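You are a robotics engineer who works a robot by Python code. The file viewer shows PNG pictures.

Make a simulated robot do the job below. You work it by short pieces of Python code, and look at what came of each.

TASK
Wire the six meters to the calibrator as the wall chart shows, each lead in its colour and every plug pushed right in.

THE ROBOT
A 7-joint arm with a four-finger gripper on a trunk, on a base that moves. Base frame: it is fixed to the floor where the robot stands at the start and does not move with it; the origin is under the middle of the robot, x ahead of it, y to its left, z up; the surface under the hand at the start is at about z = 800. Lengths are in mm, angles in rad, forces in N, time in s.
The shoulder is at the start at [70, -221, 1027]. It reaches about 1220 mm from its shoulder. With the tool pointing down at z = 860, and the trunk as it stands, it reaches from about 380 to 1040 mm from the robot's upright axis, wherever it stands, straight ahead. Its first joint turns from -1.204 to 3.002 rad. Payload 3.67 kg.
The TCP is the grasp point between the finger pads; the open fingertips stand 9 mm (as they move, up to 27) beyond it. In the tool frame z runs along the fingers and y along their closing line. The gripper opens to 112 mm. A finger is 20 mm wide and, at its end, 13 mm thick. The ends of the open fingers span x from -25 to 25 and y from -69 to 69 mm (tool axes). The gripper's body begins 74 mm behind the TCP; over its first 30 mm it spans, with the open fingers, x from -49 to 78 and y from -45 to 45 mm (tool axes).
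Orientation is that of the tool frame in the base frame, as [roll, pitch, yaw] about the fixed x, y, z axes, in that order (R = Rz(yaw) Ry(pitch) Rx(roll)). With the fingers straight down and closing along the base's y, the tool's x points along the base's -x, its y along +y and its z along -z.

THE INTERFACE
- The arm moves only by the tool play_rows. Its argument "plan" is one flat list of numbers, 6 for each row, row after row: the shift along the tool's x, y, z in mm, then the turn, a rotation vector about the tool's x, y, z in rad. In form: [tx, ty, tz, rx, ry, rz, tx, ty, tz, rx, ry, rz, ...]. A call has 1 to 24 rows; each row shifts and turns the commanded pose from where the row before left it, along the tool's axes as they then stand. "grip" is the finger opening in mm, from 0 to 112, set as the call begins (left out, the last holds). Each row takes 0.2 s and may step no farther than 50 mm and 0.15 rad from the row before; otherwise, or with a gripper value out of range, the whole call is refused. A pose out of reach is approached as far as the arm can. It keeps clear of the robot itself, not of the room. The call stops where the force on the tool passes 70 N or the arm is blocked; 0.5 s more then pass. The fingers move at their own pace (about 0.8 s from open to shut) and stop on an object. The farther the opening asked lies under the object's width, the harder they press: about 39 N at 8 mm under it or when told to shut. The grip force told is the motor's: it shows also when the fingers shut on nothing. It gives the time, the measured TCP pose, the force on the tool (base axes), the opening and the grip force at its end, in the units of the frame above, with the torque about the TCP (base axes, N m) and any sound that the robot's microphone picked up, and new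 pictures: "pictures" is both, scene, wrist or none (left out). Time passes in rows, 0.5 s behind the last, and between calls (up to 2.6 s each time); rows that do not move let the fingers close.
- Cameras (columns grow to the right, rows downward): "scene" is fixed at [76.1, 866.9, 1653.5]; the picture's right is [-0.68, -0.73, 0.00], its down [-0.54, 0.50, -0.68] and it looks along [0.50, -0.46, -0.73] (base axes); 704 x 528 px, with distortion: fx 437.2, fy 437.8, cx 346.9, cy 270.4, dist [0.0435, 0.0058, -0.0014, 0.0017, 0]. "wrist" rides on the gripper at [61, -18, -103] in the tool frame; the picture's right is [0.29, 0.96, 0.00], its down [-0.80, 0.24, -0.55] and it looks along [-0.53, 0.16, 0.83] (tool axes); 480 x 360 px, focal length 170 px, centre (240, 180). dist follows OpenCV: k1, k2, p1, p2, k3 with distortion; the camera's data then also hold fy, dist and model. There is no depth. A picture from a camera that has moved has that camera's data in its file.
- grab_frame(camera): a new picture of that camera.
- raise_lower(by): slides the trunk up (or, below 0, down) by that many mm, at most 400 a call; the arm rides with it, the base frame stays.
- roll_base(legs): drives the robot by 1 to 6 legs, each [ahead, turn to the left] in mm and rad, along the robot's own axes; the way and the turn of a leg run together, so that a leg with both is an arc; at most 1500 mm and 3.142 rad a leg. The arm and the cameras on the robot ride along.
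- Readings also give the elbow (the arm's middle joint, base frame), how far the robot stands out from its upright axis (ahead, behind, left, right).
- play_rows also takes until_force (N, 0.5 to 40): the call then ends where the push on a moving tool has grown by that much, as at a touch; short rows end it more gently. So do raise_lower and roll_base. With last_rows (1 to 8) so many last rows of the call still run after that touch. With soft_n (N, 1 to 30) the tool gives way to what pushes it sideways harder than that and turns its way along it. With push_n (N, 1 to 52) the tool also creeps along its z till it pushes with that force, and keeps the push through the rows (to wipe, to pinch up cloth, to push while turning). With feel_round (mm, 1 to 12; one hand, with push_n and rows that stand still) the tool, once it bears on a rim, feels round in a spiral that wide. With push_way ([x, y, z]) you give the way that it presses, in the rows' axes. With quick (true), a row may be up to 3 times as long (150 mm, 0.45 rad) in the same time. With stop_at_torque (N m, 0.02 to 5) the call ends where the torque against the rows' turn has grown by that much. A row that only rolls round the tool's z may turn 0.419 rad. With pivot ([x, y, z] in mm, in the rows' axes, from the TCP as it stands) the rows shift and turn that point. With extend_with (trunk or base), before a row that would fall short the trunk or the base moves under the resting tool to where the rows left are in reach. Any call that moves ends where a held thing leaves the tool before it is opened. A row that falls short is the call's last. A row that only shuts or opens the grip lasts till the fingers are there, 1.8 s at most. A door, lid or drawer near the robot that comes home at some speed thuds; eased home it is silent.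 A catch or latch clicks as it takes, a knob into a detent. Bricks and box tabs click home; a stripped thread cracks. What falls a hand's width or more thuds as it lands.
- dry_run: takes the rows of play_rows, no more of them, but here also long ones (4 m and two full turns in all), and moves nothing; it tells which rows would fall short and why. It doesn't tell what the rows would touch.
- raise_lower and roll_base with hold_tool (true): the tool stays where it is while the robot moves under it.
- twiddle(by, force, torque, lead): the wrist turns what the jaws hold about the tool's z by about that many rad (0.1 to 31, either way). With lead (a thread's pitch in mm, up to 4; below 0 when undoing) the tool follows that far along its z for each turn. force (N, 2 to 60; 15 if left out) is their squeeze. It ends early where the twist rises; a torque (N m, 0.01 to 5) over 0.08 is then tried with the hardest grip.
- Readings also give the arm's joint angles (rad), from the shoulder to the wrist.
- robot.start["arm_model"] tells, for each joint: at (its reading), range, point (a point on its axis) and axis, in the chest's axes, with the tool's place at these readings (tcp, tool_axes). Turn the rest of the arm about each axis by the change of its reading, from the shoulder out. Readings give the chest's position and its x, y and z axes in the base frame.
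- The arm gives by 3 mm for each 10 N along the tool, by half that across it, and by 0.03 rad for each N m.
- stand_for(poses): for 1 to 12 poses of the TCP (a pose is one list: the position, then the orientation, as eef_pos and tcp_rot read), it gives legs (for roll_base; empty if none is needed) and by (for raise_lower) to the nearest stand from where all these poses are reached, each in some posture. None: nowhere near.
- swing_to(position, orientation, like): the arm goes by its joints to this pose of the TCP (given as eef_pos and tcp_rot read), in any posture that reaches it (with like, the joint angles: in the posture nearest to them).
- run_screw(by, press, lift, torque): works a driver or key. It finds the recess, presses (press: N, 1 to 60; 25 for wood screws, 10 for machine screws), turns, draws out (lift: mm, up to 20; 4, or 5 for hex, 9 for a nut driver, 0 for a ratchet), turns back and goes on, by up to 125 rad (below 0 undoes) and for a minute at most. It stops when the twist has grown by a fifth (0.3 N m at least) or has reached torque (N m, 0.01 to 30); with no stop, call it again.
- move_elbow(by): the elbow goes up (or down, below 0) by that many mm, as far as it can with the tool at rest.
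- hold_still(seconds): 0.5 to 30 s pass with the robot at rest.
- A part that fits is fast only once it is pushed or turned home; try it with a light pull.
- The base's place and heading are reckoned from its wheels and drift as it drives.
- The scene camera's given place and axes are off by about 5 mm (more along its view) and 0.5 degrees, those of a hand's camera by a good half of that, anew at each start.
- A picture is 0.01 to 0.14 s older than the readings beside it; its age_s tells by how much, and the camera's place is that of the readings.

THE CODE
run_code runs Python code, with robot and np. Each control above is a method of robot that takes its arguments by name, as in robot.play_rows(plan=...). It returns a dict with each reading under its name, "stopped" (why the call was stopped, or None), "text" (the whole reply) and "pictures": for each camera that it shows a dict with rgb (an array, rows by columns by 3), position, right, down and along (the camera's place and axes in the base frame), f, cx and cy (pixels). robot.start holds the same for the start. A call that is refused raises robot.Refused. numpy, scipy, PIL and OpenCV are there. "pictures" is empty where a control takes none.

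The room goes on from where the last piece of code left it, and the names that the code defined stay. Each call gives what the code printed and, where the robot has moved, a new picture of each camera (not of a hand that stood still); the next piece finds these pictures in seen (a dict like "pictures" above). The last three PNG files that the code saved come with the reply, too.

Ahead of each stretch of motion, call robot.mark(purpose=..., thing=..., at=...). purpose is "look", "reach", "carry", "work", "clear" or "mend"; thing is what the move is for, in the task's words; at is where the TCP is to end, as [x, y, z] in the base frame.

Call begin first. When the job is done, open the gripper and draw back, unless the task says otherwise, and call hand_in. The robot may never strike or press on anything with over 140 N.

Request:
begin()

```text
The code runs in /workdir/runs/start0.
clock: 0.0
eef_pos: [642.0, -58.6, 1204.5]
tcp_rot: [3.14, -0.001, 3.141]
wrist_force: [-0.3, -0.2, -0.3]
moment: [0.03, 0.01, -0.02]
finger_gap: 111.9
gripper_force: 0.0
joint angles: [2.96, 0.016, 0.335, 1.705, -0.079, -1.271, 0.351]
elbow: [197.9, -215.9, 1529.4]
trunk travel left (down, up): [-475.0, 365.0]
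robot x, y, heading: [-2.2, -2.2, 0.002]
stands out: [697.0, 280.0, 300.0, 300.0]
chest position: [-0.3, 0.5, 1026.1]
chest axes: [[1.0, 0.0, -0.0001], [0.0, 1.0, 0.0002], [0.0001, -0.0002, 1.0]]
at 0 s; pictures: scene, wrist
```

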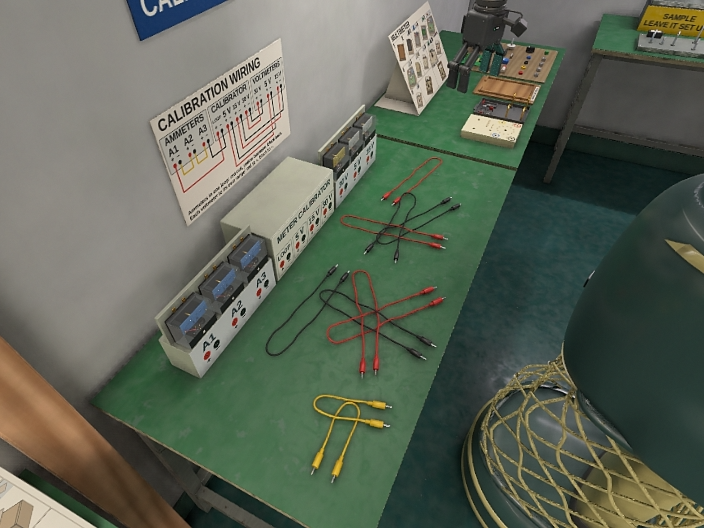

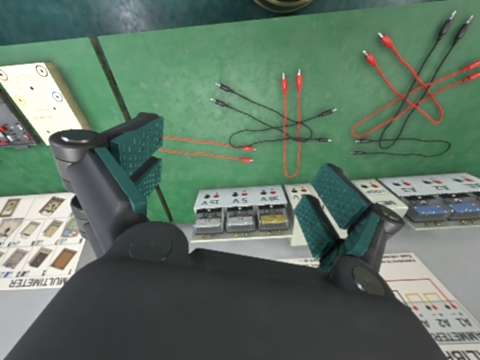

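```python
import numpy as np, cv2
from PIL import Image
print(robot.start.keys())
for k,v in robot.start.items():
    if k!='pictures': print(k, v)
for c,p in robot.start['pictures'].items():
    print(c,{k:(v if k!='rgb' else v.shape) for k,v in p.items()})
S0=robot.start['pictures']['scene']; W0=robot.start['pictures']['wrist']
def crop(img,x0,y0,x1,y1,s,name):
    a=cv2.resize(np.ascontiguousarray(img[y0:y1,x0:x1]),None,fx=s,fy=s,interpolation=cv2.INTER_CUBIC)
    Image.fromarray(a).save(name)
crop(S0['rgb'],140,30,310,230,6,'a.png')
crop(S0['rgb'],150,90,400,390,4,'b.png')
crop(S0['rgb'],250,140,480,500,3.5,'c.png')
```

```text
dict_keys(['stopped', 'text', 'clock', 'eef_pos', 'tcp_rot', 'wrist_force', 'moment', 'finger_gap', 'gripper_force', 'joint angles', 'elbow', 'trunk travel left (down, up)', 'robot x, y, heading', 'stands out', 'chest position', 'chest axes', 'pictures', 'arm_model'])
stopped None
text clock: 0.0
eef_pos: [642.0, -58.6, 1204.5]
tcp_rot: [3.14, -0.001, 3.141]
wrist_force: [-0.3, -0.2, -0.3]
moment: [0.03, 0.01, -0.02]
finger_gap: 111.9
gripper_force: 0.0
joint angles: [2.96, 0.016, 0.335, 1.705, -0.079, -1.271, 0.351]
elbow: [197.9, -215.9, 1529.4]
trunk travel left (down, up): [-475.0, 365.0]
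robot x, y, heading: [-2.2, -2.2, 0.002]
stands out: [697.0, 280.0, 300.0, 300.0]
chest position: [-0.3, 0.5, 1026.1]
chest axes: [[1.0, 0.0, -0.0001], [0.0, 1.0, 0.0002], [0.0001, -0.0002, 1.0]]
clock 0.0
eef_pos [642.0, -58.6, 1204.5]
tcp_rot [3.14, -0.001, 3.141]
wrist_force [-0.3, -0.2, -0.3]
moment [0.03, 0.01, -0.02]
finger_gap 111.9
gripper_force 0.0
joint angles [2.96, 0.016, 0.335, 1.705, -0.079, -1.271, 0.351]
elbow [197.9, -215.9, 1529.4]
trunk travel left (down, up) [-475.0, 365.0]
robot x, y, heading [-2.2, -2.2, 0.002]
stands out [697.0, 280.0, 300.0, 300.0]
chest position [-0.3, 0.5, 1026.1]
chest axes [[1.0, 0.0, -0.0001], [0.0, 1.0, 0.0002], [0.0001, -0.0002, 1.0]]
arm_model {'at': [2.96008, 0.01641, 0.33545, 1.70536, -0.07819, -1.2706, 0.35099], 'range': [[-1.15192, 2.96706], [-0.40143, 2.56563], [-2.56563, 2.56563], [0.03491, 2.51327], [-2.86234, 2.86234], [-2.00713, 2.00713], [-3.00197, 3.00197]], 'point': [[69.9, -135.9, 0.1], [69.9, -221.3, 0.1], [98.0, -223.8, 153.6], [197.7, -217.6, 505.5], [346.6, -166.2, 494.9], [639.4, -59.0, 398.4], [639.4, -59.0, 343.4]], 'axis': [[0.0, -1.0, 0.0002], [0.9836, 0.0, -0.1805], [0.1804, -0.0161, 0.9835], [-0.3211, 0.9441, 0.0744], [0.8971, 0.3284, -0.2956], [0.3438, -0.9391, 0.0002], [0.0002, -0.0002, -1.0]], 'slides': [False, False, False, False, False, False, False], 'tcp': [639.4, -59.0, 176.9], 'tool_axes': [[-1.0, 0.0001, -0.0002], [0.0001, 1.0, -0.0002], [0.0002, -0.0002, -1.0]]}
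scene {'position': array([  76.1,  866.9, 1653.5]), 'right': array([-0.6834, -0.7301,  0.    ]), 'down': array([-0.5351,  0.5009, -0.6803]), 'along': array([ 0.4966, -0.4649, -0.733 ]), 'f': 437.2, 'cx': 346.9, 'cy': 270.4, 'fy': 437.8, 'dist': array([ 0.0435,  0.0058, -0.0014,  0.0017,  0.    ]), 'model': 'radial', 'age_s': 0.046, 'rgb': (528, 704, 3)}
wrist {'position': array([ 577.5,  -79.1, 1305.8]), 'right': array([-2.882e-01,  9.575e-01, -1.000e-04]), 'down': array([0.7964, 0.2397, 0.5553]), 'along': array([ 0.5318,  0.16  , -0.8317]), 'f': 170.5, 'cx': 240.0, 'cy': 180.0, 'age_s': 0.052, 'rgb': (360, 480, 3)}
at 0 s; pictures: a.png, b.png, c.png
```

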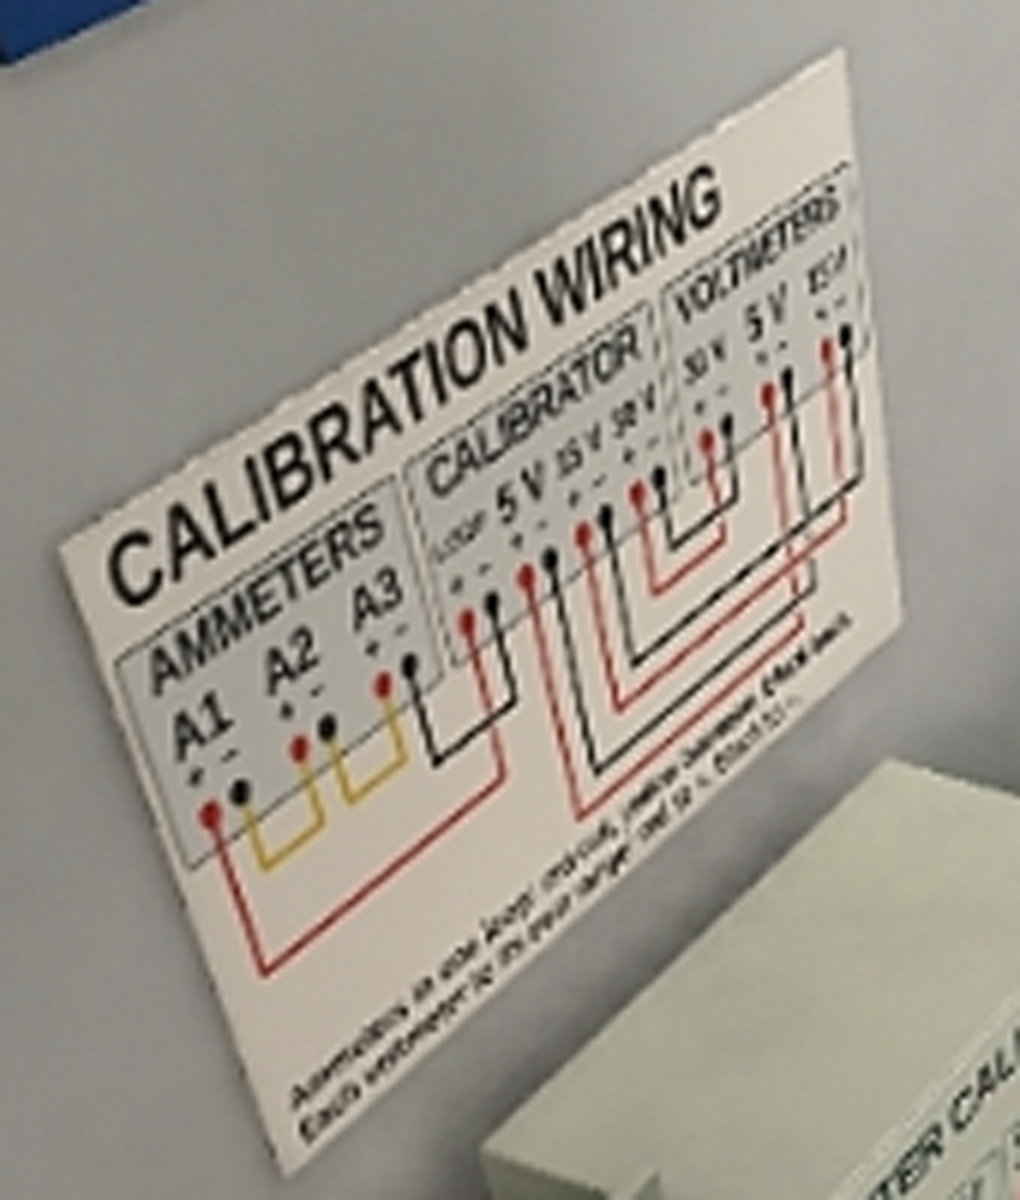

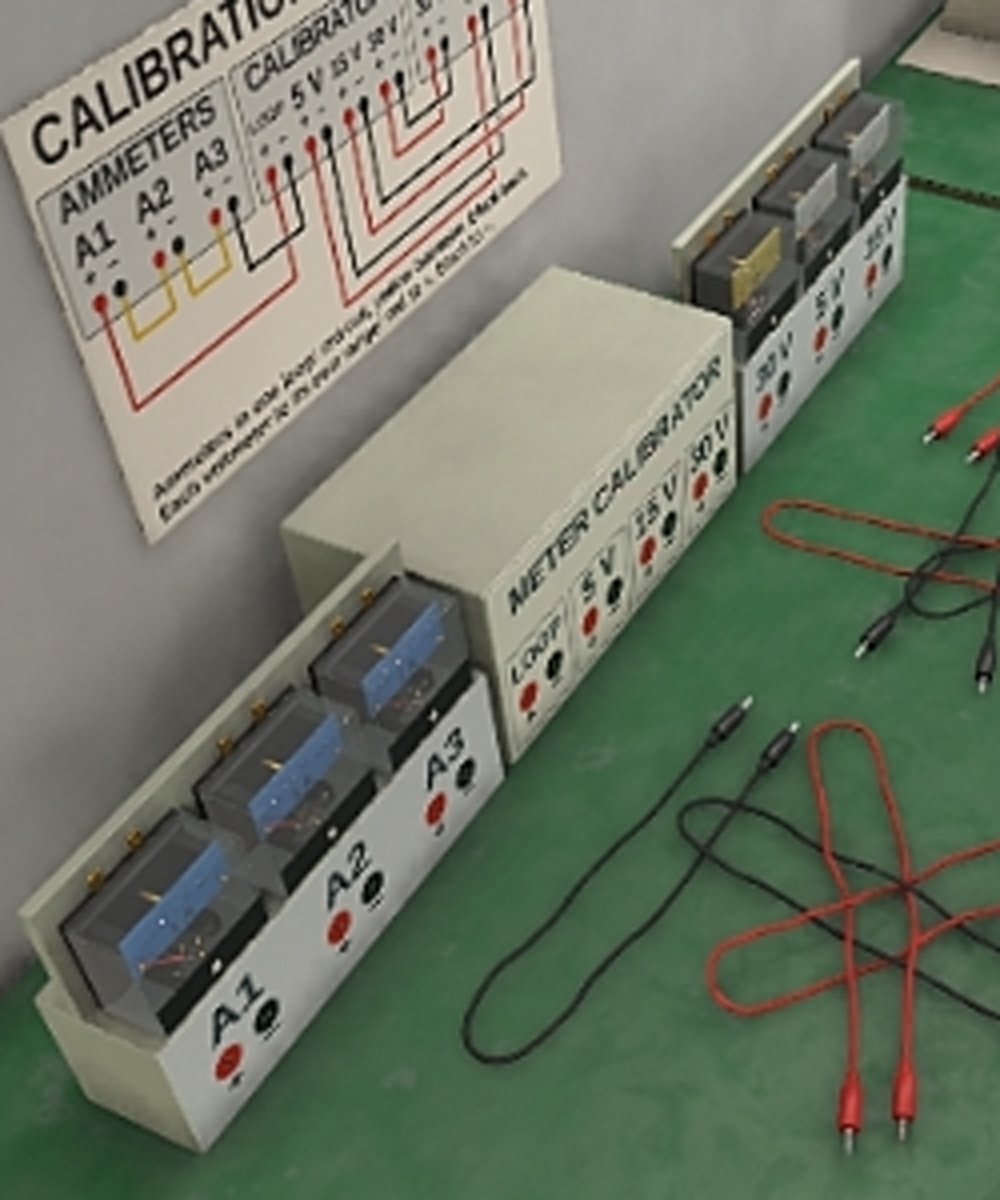

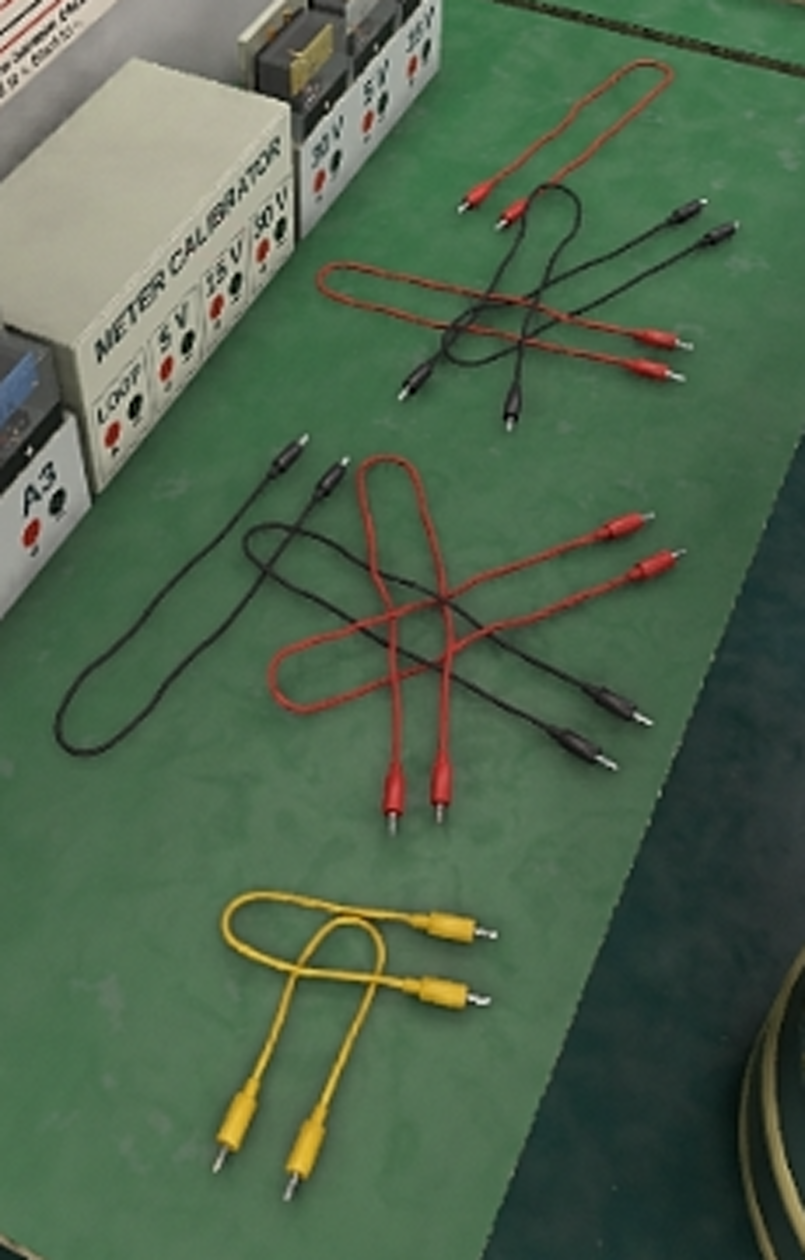

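```python
from scipy.spatial.transform import Rotation as Rot
def grab(cam,n=1):
    ims=[]
    for i in range(n):
        r=robot.grab_frame(camera=cam)
        p=r['pictures'][cam]; ims.append(p['rgb'].astype(np.float32))
    p=dict(p); p['rgb']=np.clip(np.mean(ims,0)+.5,0,255).astype(np.uint8); p['rgbf']=np.mean(ims,0)
    return p,r
S1,r=grab('scene',8); print(r['text'])
W1,r=grab('wrist',8); print(r['text'])
def camR(p): return np.array([p['right'],p['down'],p['along']],float)
def proj(p,X):
    X=np.asarray(X,float); sh=X.shape[:-1]; X=X.reshape(-1,3)
    c=(X-p['position'])@camR(p).T
    x=c[:,0]/c[:,2]; y=c[:,1]/c[:,2]
    if 'dist' in p:
        k1,k2,p1,p2,k3=p['dist']; r2=x*x+y*y; d=1+k1*r2+k2*r2**2+k3*r2**3
        x,y=x*d+2*p1*x*y+p2*(r2+2*x*x), y*d+p1*(r2+2*y*y)+2*p2*x*y
    u=np.stack([p['f']*x+p['cx'],p.get('fy',p['f'])*y+p['cy']],-1)
    u[c[:,2]<=0]=-1e4
    return u.reshape(sh+(2,))
def ray(p,uv):
    uv=np.asarray(uv,float).reshape(-1,2)
    K=np.array([[p['f'],0,p['cx']],[0,p.get('fy',p['f']),p['cy']],[0,0,1]])
    n=cv2.undistortPoints(uv.reshape(-1,1,2),K,np.array(p.get('dist',np.zeros(5)),float)).reshape(-1,2)
    d=np.c_[n,np.ones(len(n))]@np.linalg.inv(camR(p)).T
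    return d/np.linalg.norm(d,axis=1,keepdims=True)
def onplane(p,uv,val,ax=2):
    d=ray(p,uv); t=(val-p['position'][ax])/d[:,ax]
    return p['position']+d*t[:,None]
def tri(ps,uvs):
    A=np.zeros((3,3));b=np.zeros(3)
    for p,uv in zip(ps,uvs):
        d=ray(p,uv)[0]; M=np.eye(3)-np.outer(d,d); A+=M; b+=M@p['position']
    X=np.linalg.solve(A,b)
    return X,[np.round(proj(p,X)-np.array(uv),2) for p,uv in zip(ps,uvs)]
def ortho(p,z,x0,x1,y0,y1,s,name=None,grid=50):
    # up = +x, left = +y
    xs=np.arange(x1,x0,-1/s); ys=np.arange(y1,y0,-1/s)
    Y,X=np.meshgrid(ys,xs); P=np.stack([X,Y,np.full_like(X,z)],-1)
    u=proj(p,P).astype(np.float32)
    im=cv2.remap(p['rgb'],u[...,0],u[...,1],cv2.INTER_CUBIC)
    if grid:
        ov=im.copy()
        for x in range(int(np.ceil(x0/grid)*grid),int(x1)+1,grid):
            v=int(round((x1-x)*s)); cv2.line(ov,(0,v),(im.shape[1],v),(255,255,255),1); cv2.putText(im,str(x),(2,v-2),0,0.4,(255,255,0),1)
        for y in range(int(np.ceil(y0/grid)*grid),int(y1)+1,grid):
            v=int(round((y1-y)*s)); cv2.line(ov,(v,0),(v,im.shape[0]),(255,255,255),1); cv2.putText(im,str(y),(v+2,12),0,0.4,(255,255,0),1)
        im=cv2.addWeighted(im,0.8,ov,0.2,0)
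    if name: Image.fromarray(im).save(name)
    return im
ortho(S1,803,330,950,-400,850,1.4,'a.png');
ortho(W1,803,330,950,-400,850,1.4,'b.png');
crop(W1['rgb'],120,0,480,270,4,'c.png')
```

```text
taken
taken
at 0 s; pictures: a.png, b.png, c.png
```

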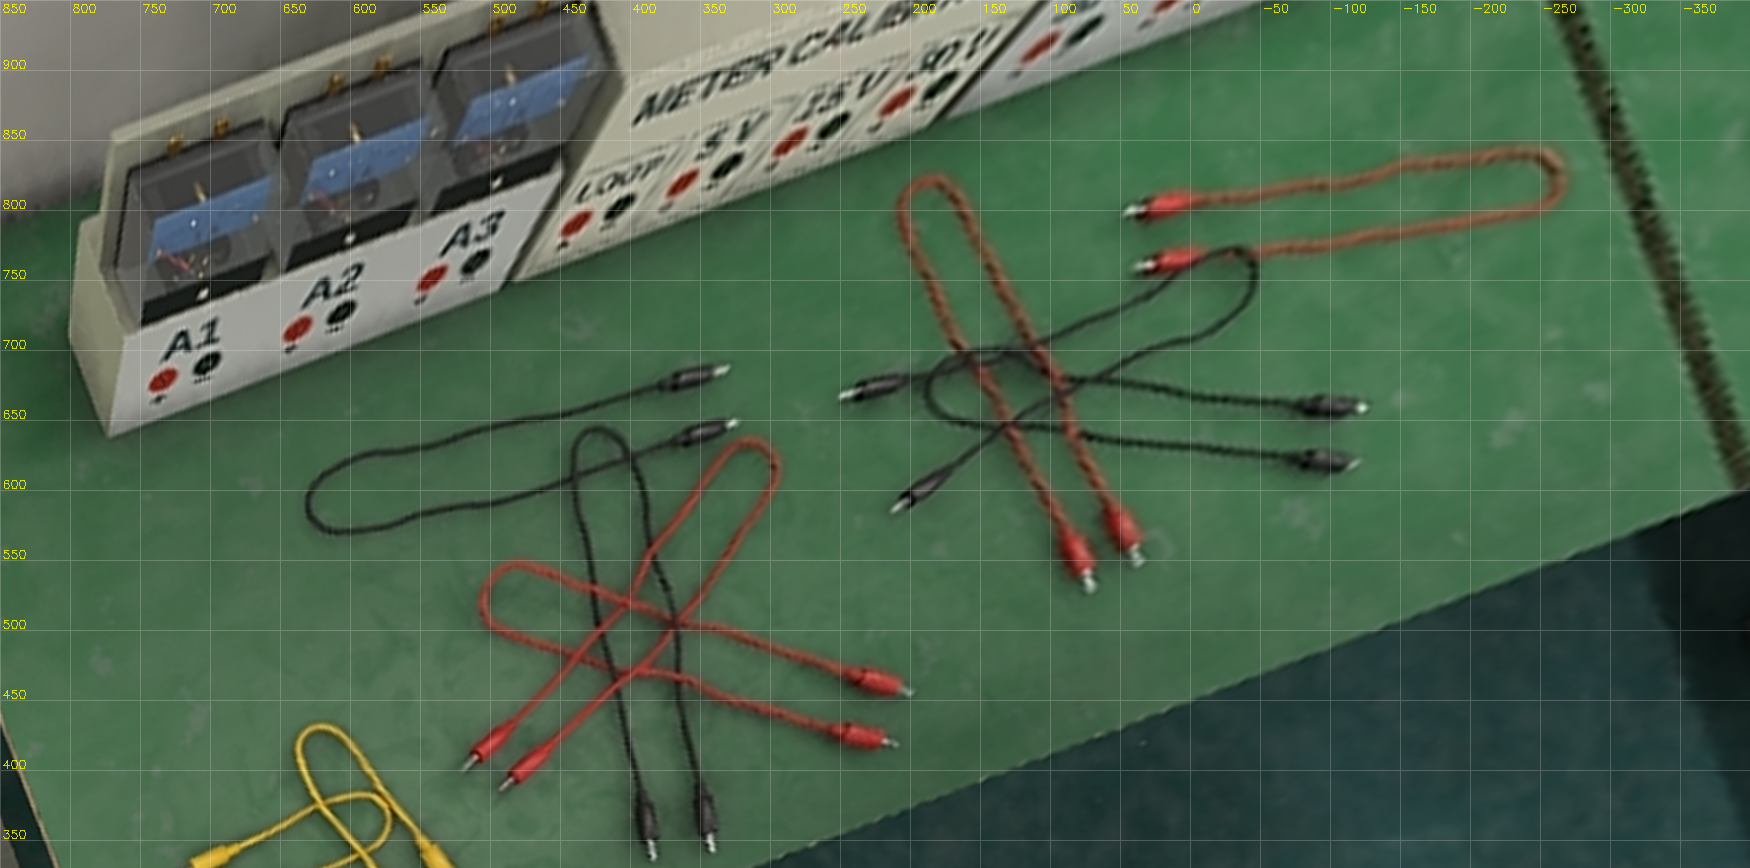

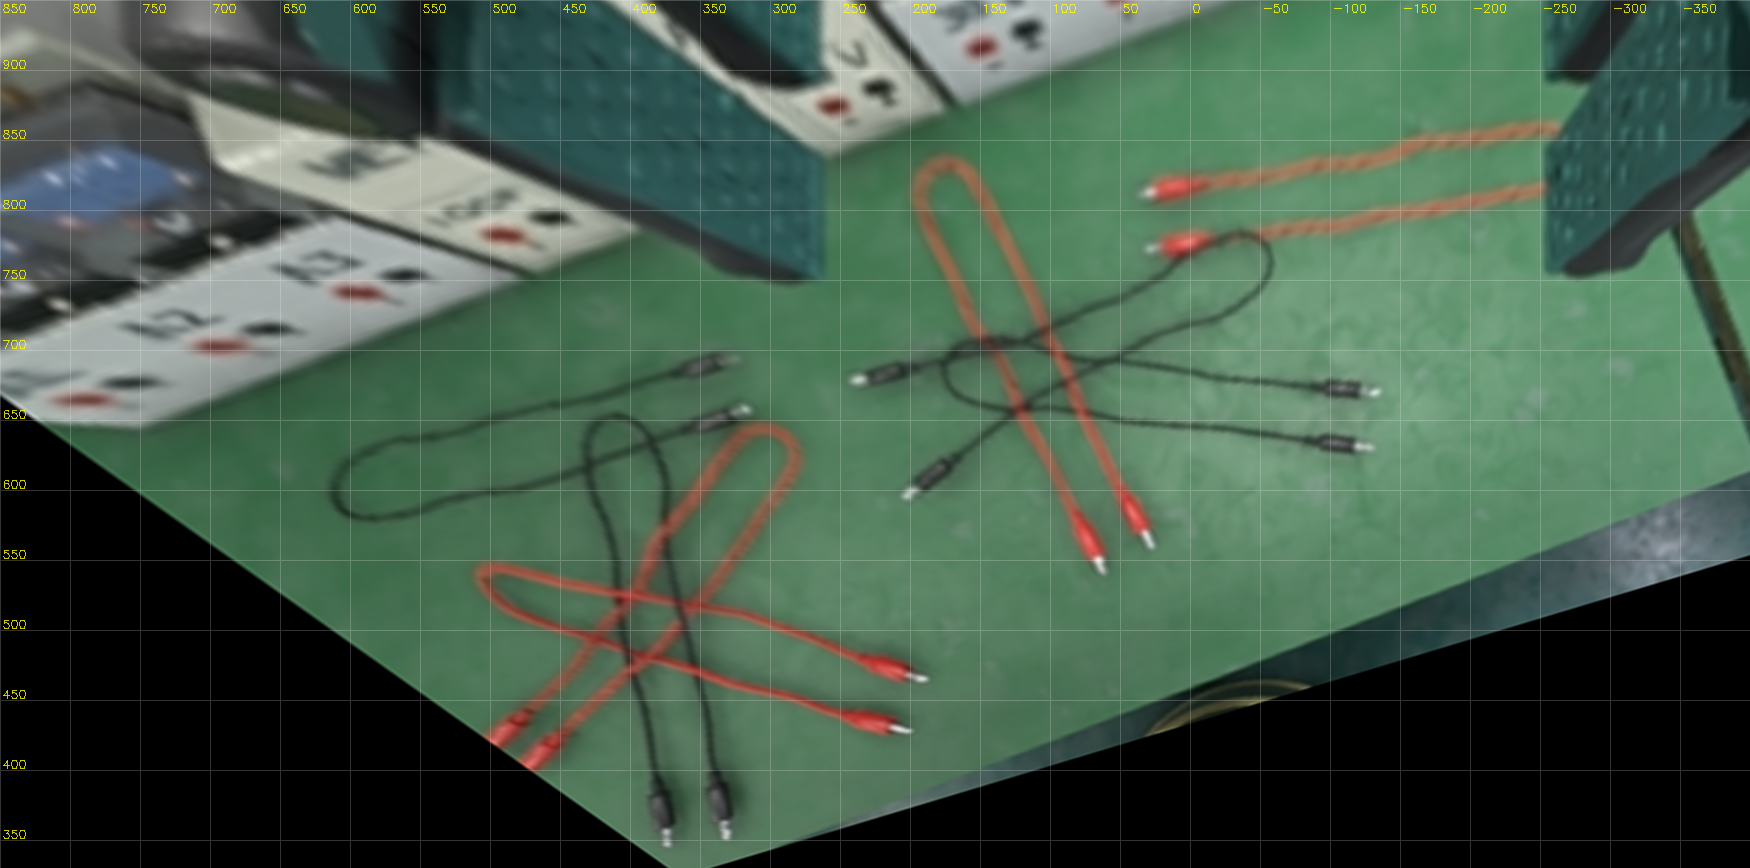

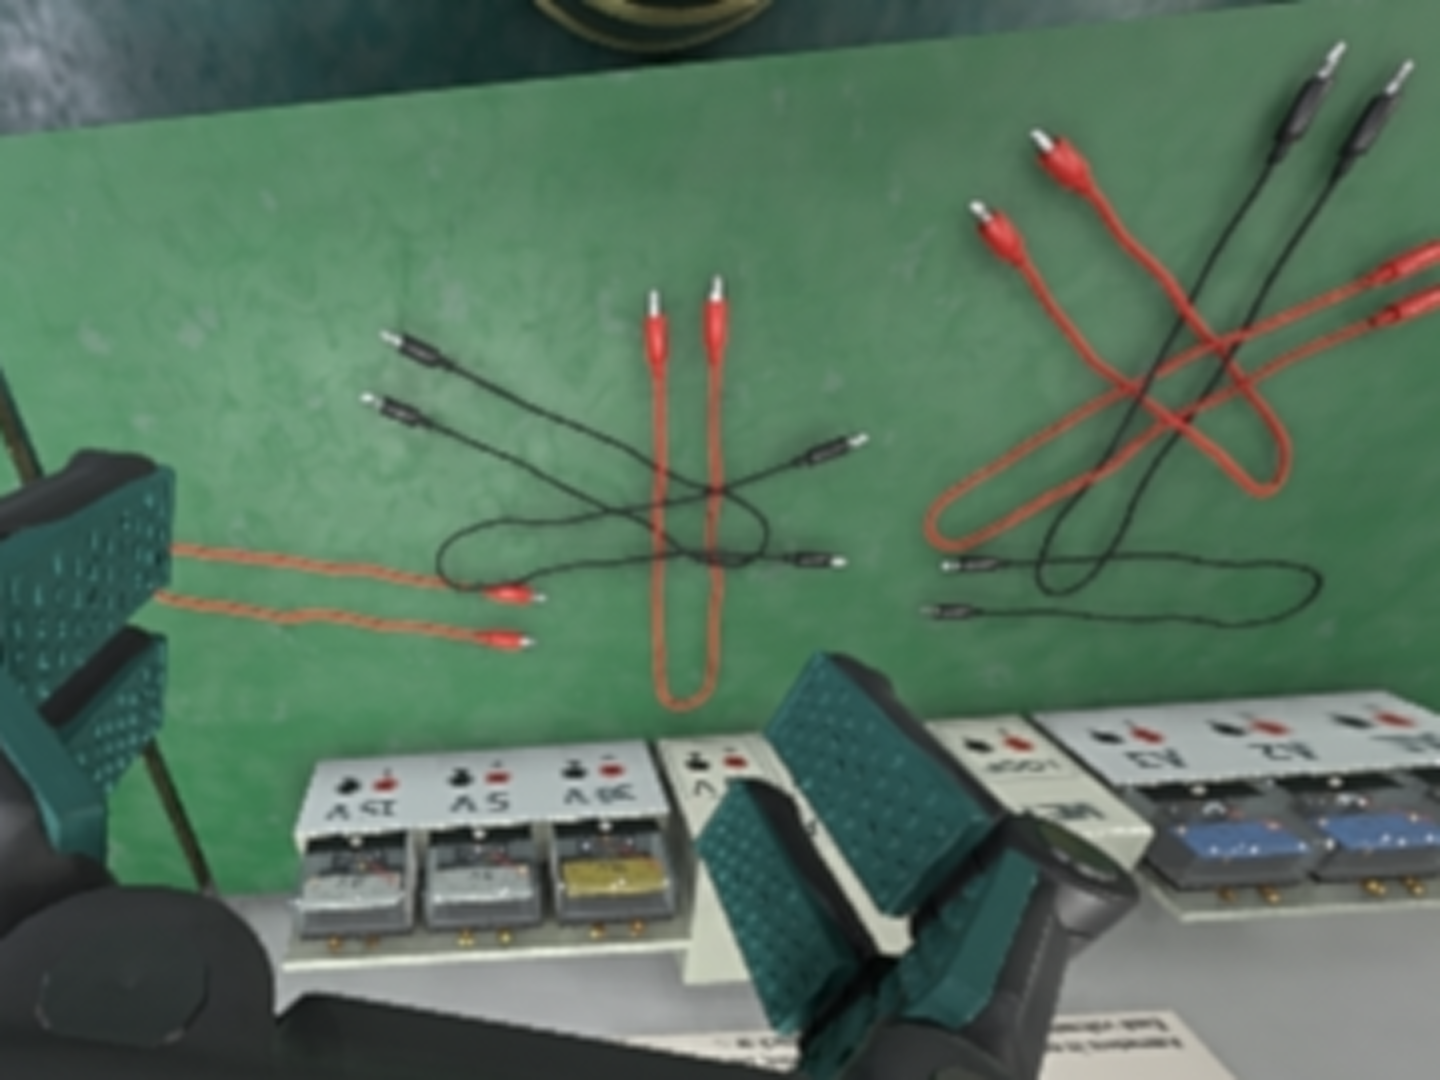

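```python
def cropg(img,x0,y0,x1,y1,s,name=None,step=10,pts=None,interp=cv2.INTER_CUBIC):
    x0,y0,x1,y1=[int(v) for v in (x0,y0,x1,y1)]
    x0=max(x0,0);y0=max(y0,0);x1=min(x1,img.shape[1]);y1=min(y1,img.shape[0])
    a=cv2.resize(np.ascontiguousarray(img[y0:y1,x0:x1]),None,fx=s,fy=s,interpolation=interp)
    if step:
        for x in range(int(np.ceil(x0/step)*step),x1,step):
            v=int((x-x0+.5)*s); cv2.line(a,(v,0),(v,8),(255,255,0),1); cv2.putText(a,str(x),(v-12,20),0,0.4,(255,255,0),1)
        for y in range(int(np.ceil(y0/step)*step),y1,step):
            v=int((y-y0+.5)*s); cv2.line(a,(0,v),(8,v),(255,255,0),1); cv2.putText(a,str(y),(10,v+4),0,0.4,(255,255,0),1)
    if pts is not None:
        for q in np.asarray(pts).reshape(-1,2):
            cv2.drawMarker(a,(int(round((q[0]-x0+.5)*s-.5)),int(round((q[1]-y0+.5)*s-.5))),(0,255,255),cv2.MARKER_CROSS,9,1)
    if name: Image.fromarray(a).save(name)
    return a
cropg(S1['rgb'],150,210,300,385,7,'a.png')
cropg(S1['rgb'],260,95,390,275,7,'b.png')
cropg(S1['rgb'],300,385,400,490,10,'c.png');
```

```text
at 0 s; pictures: a.png, b.png, c.png
```

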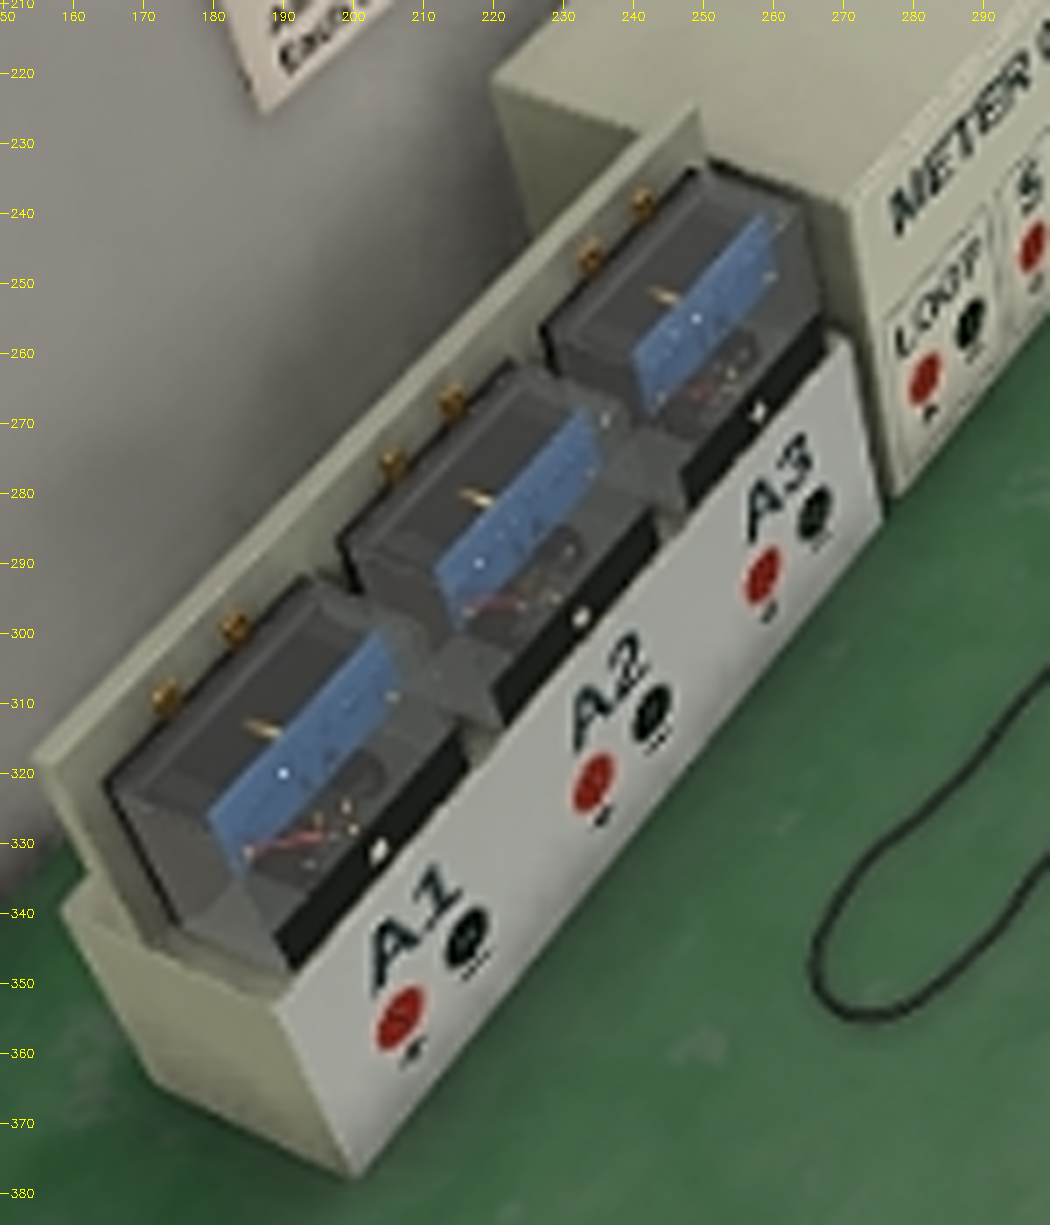

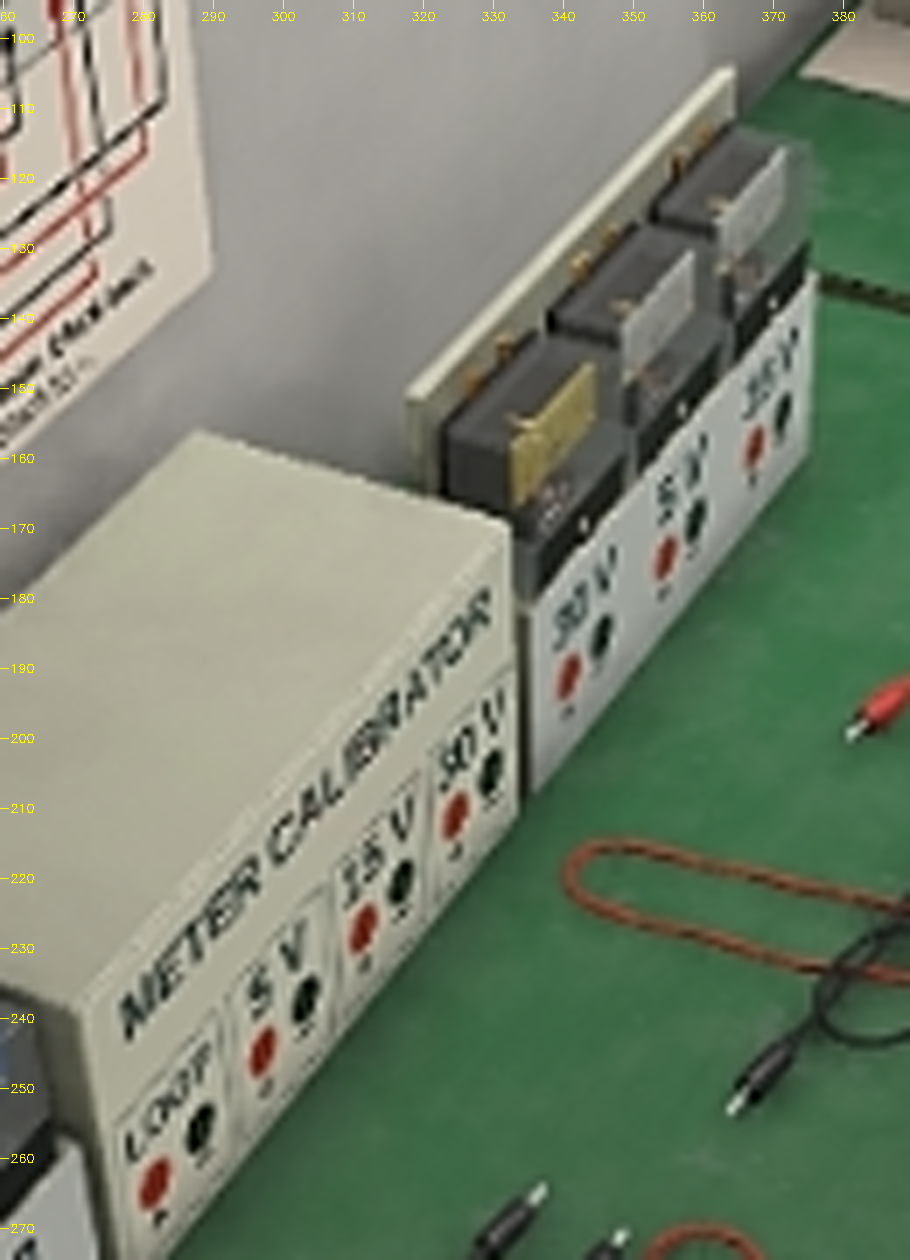

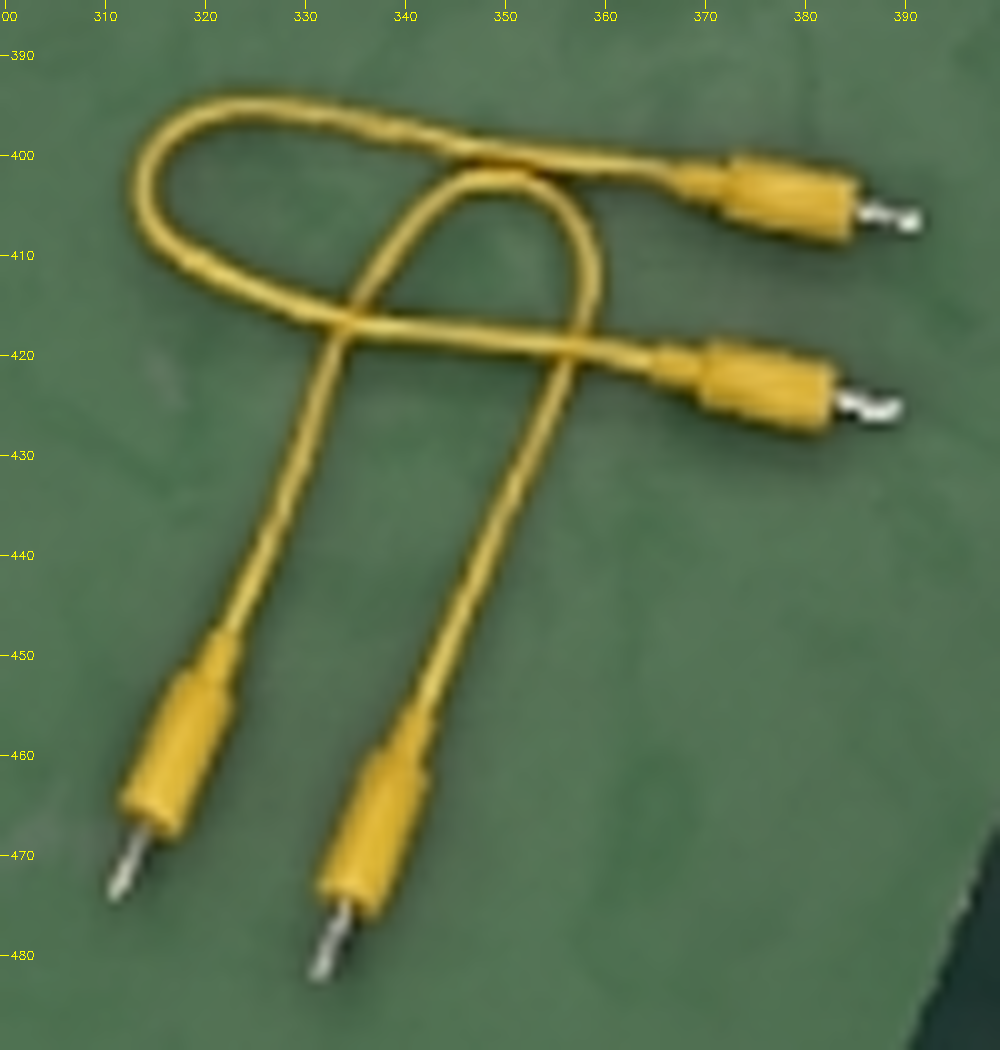

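```python
def cz(x0,y0,s,px,py): return np.array([x0+px/s-.5+.5/s,y0+py/s-.5+.5/s])
names=['A1+','A1-','A2+','A2-','A3+','A3-','L+','L-','C5+','C5-','C15+','C15-','C30+','C30-','V30+','V30-','V5+','V5-','V15+','V15-']
sa=[(400,1018),(466,937),(593,783),(651,713),(763,576),(814,514),(924,379),(970,325)]
sb=[(262,1052),(305,1001),(362,929),(401,882),(455,816),(490,772),(568,676),(601,637),(665,557),(694,522),(754,448),(782,413)]
sockS={n:cz(150,210,7,*q) for n,q in zip(names[:8],sa)}
sockS.update({n:cz(260,95,7,*q) for n,q in zip(names[8:],sb)})
wq={'A1+':(1392,718),'A1-':(1352,720),'A2+':(1268,727),'A2-':(1226,729),'A3+':(1146,735),'A3-':(1104,737),'L+':(1018,743),'L-':(976,745),'C30+':(735,762),'C30-':(697,763),'V30+':(612,770),'V30-':(573,772),'V5+':(498,776),'V5-':(460,778),'V15+':(386,784),'V15-':(348,786)}
sockW={n:cz(120,0,4,*q) for n,q in wq.items()}
for n in wq:
    X,e=tri([S1,W1],[sockS[n],sockW[n]]); print(n,X.round(1),e)
# base corners
for nm,q in dict(Abl=cz(150,210,7,357,1178),Abr=cz(150,210,7,884,520),Cbl=cz(150,210,7,895,498),Cbr=cz(260,95,7,520,818),Vbl=cz(260,95,7,533,795),Vbr=cz(260,95,7,809,458)).items():
    print(nm,onplane(S1,q,800).round(1))
print(onplane(W1,cz(120,0,4,1388,692),800),onplane(W1,cz(120,0,4,318,760),800))
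for q in [(920,222),(857,212),(725,187),(670,178),(900,410),(835,400),(703,372),(650,362),(113,898),(150,822),(205,688),(228,630),(318,978),(348,900),(398,762),(420,705)]:
    print(q,onplane(S1,cz(300,385,10,*q),807).round(1))
```

```text
A1+ [658.7 738.2 831.2] [array([-0.04, -0.03]), array([ 0.  , -0.03])]
A1- [669.9 707.7 831.6] [array([0.03, 0.03]), array([-0.  ,  0.03])]
A2+ [694.5 645.5 831.8] [array([-0.3 , -0.28]), array([ 0.01, -0.28])]
A2- [706.6 615.  830.8] [array([-0.29, -0.27]), array([ 0.01, -0.28])]
A3+ [729.9 553.  832.2] [array([-0.44, -0.41]), array([ 0.01, -0.43])]
A3- [742.3 522.3 830.9] [array([-0.42, -0.4 ]), array([ 0.01, -0.42])]
L+ [767.4 454.1 833.1] [array([-0.48, -0.47]), array([ 0.01, -0.51])]
L- [780.  423.2 831.2] [array([-0.54, -0.53]), array([ 0.01, -0.58])]
C30+ [852.8 232.5 833.6] [array([-0.75, -0.82]), array([ 0.02, -0.93])]
C30- [864.3 202.2 833. ] [array([-0.6 , -0.66]), array([ 0.02, -0.76])]
V30+ [890.7 133.7 834.3] [array([-0.76, -0.88]), array([ 0.04, -1.02])]
V30- [903.2 102.5 832.9] [array([-0.79, -0.93]), array([ 0.05, -1.08])]
V5+ [925.9  41.  834.1] [array([-0.69, -0.83]), array([ 0.05, -0.98])]
V5- [938.7  10.1 832.3] [array([-0.71, -0.87]), array([ 0.06, -1.02])]
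V15+ [961.3 -51.1 834.7] [array([-0.8 , -1.03]), array([ 0.1 , -1.21])]
V15- [973.7 -82.7 834.2] [array([-0.76, -1.  ]), array([ 0.11, -1.18])]
Abl [[639.5 772.6 800. ]]
Abr [[745.4 492.3 800. ]]
Cbl [[751.4 482.8 800. ]]
Cbr [[859.9 187.6 800. ]]
Vbl [[867.6 173.  800. ]]
Vbr [[ 967.6 -101.1  800. ]]
[[645.0016046  761.71876412 800.        ]] [[ 985.64898753 -114.5551881   800.        ]]
(920, 222) [[310.3 523.  807. ]]
(857, 212) [[320.6 530.8 807. ]]
(725, 187) [[342.8 546.7 807. ]]
(670, 178) [[351.8 553.6 807. ]]
(900, 410) [[286.4 554.6 807. ]]
(835, 400) [[296.6 562.6 807. ]]
(703, 372) [[318.4 577.7 807. ]]
(650, 362) [[327.1 584.  807. ]]
(113, 898) [[322.9 726.8 807. ]]
(150, 822) [[328.4 713.3 807. ]]
(205, 688) [[339.7 690.2 807. ]]
(228, 630) [[344.9 679.9 807. ]]
(318, 978) [[287.1 708.4 807. ]]
(348, 900) [[293.2 695.6 807. ]]
(398, 762) [[304.8 672.5 807. ]]
(420, 705) [[309.6 662.5 807. ]]
at 0 s; pictures: none, as the robot has not moved
```

```python
ang=np.arctan2(961.3-658.7,738.2+51.1); print(ang,np.degrees(ang))
ang=np.radians(20.7)
Nn=np.array([np.cos(ang),np.sin(ang),0]); Ll=np.array([-np.sin(ang),np.cos(ang),0]); Z=np.array([0,0,1.])
def toB(P): P=np.asarray(P,float); return np.stack([P@Nn,P@Ll,P[...,2]],-1)
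def frB(b): b=np.asarray(b,float); return b[...,0:1]*Nn+b[...,1:2]*Ll+b[...,2:3]*Z
def rect(p,O,e1,e2,r1,r2,s,name=None,grid=50):
    # picture right = e1 , picture up = e2
    a=np.arange(r1[0],r1[1],(1 if r1[1]>r1[0] else -1)/s); b=np.arange(r2[1],r2[0],-1/s)
    A,B=np.meshgrid(a,b); P=np.asarray(O)+A[...,None]*e1+B[...,None]*e2
    u=proj(p,P).astype(np.float32)
    im=cv2.remap(p['rgb'],u[...,0],u[...,1],cv2.INTER_CUBIC)
    if grid:
        ov=im.copy()
        for x in range(int(np.ceil(r2[0]/grid)*grid),int(r2[1])+1,grid):
            v=int(round((r2[1]-x)*s)); cv2.line(ov,(0,v),(im.shape[1],v),(255,255,255),1); cv2.putText(im,str(x),(2,v-2),0,0.4,(255,255,0),1)
        for y in range(int(np.ceil(min(r1)/grid)*grid),int(max(r1))+1,grid):
            v=int(round(abs(r1[0]-y)*s)); cv2.line(ov,(v,0),(v,im.shape[0]),(255,255,255),1); cv2.putText(im,str(y),(v+2,12),0,0.4,(255,255,0),1)
        im=cv2.addWeighted(im,0.8,ov,0.2,0)
    if name: Image.fromarray(im).save(name)
    return im
print(toB([[639.5,772.6,800],[745.4,492.3,800],[751.4,482.8,800],[859.9,187.6,800],[867.6,173,800],[967.6,-101.1,800]]))
rect(S1,Nn*872,Ll,Z,(540,-480),(780,1010),1.8,'a.png',grid=20)
rect(S1,Z*805,Ll,Nn,(650,-650),(380,1000),1.4,'b.png')
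cropg(W1['rgb'],0,90,480,360,3.6,'c.png',step=20);
```

```text
0.3660951772070269 20.975708554056613
[[ 871.31112202  496.67689562  800.        ]
 [ 871.29564617  197.03894782  800.        ]
 [ 873.55029934  186.03138047  800.        ]
 [ 870.7002028  -128.46371798  800.        ]
 [ 872.74238912 -144.84295713  800.        ]
 [ 869.39933752 -436.59565036  800.        ]]
at 0 s; pictures: a.png, b.png, c.png
```

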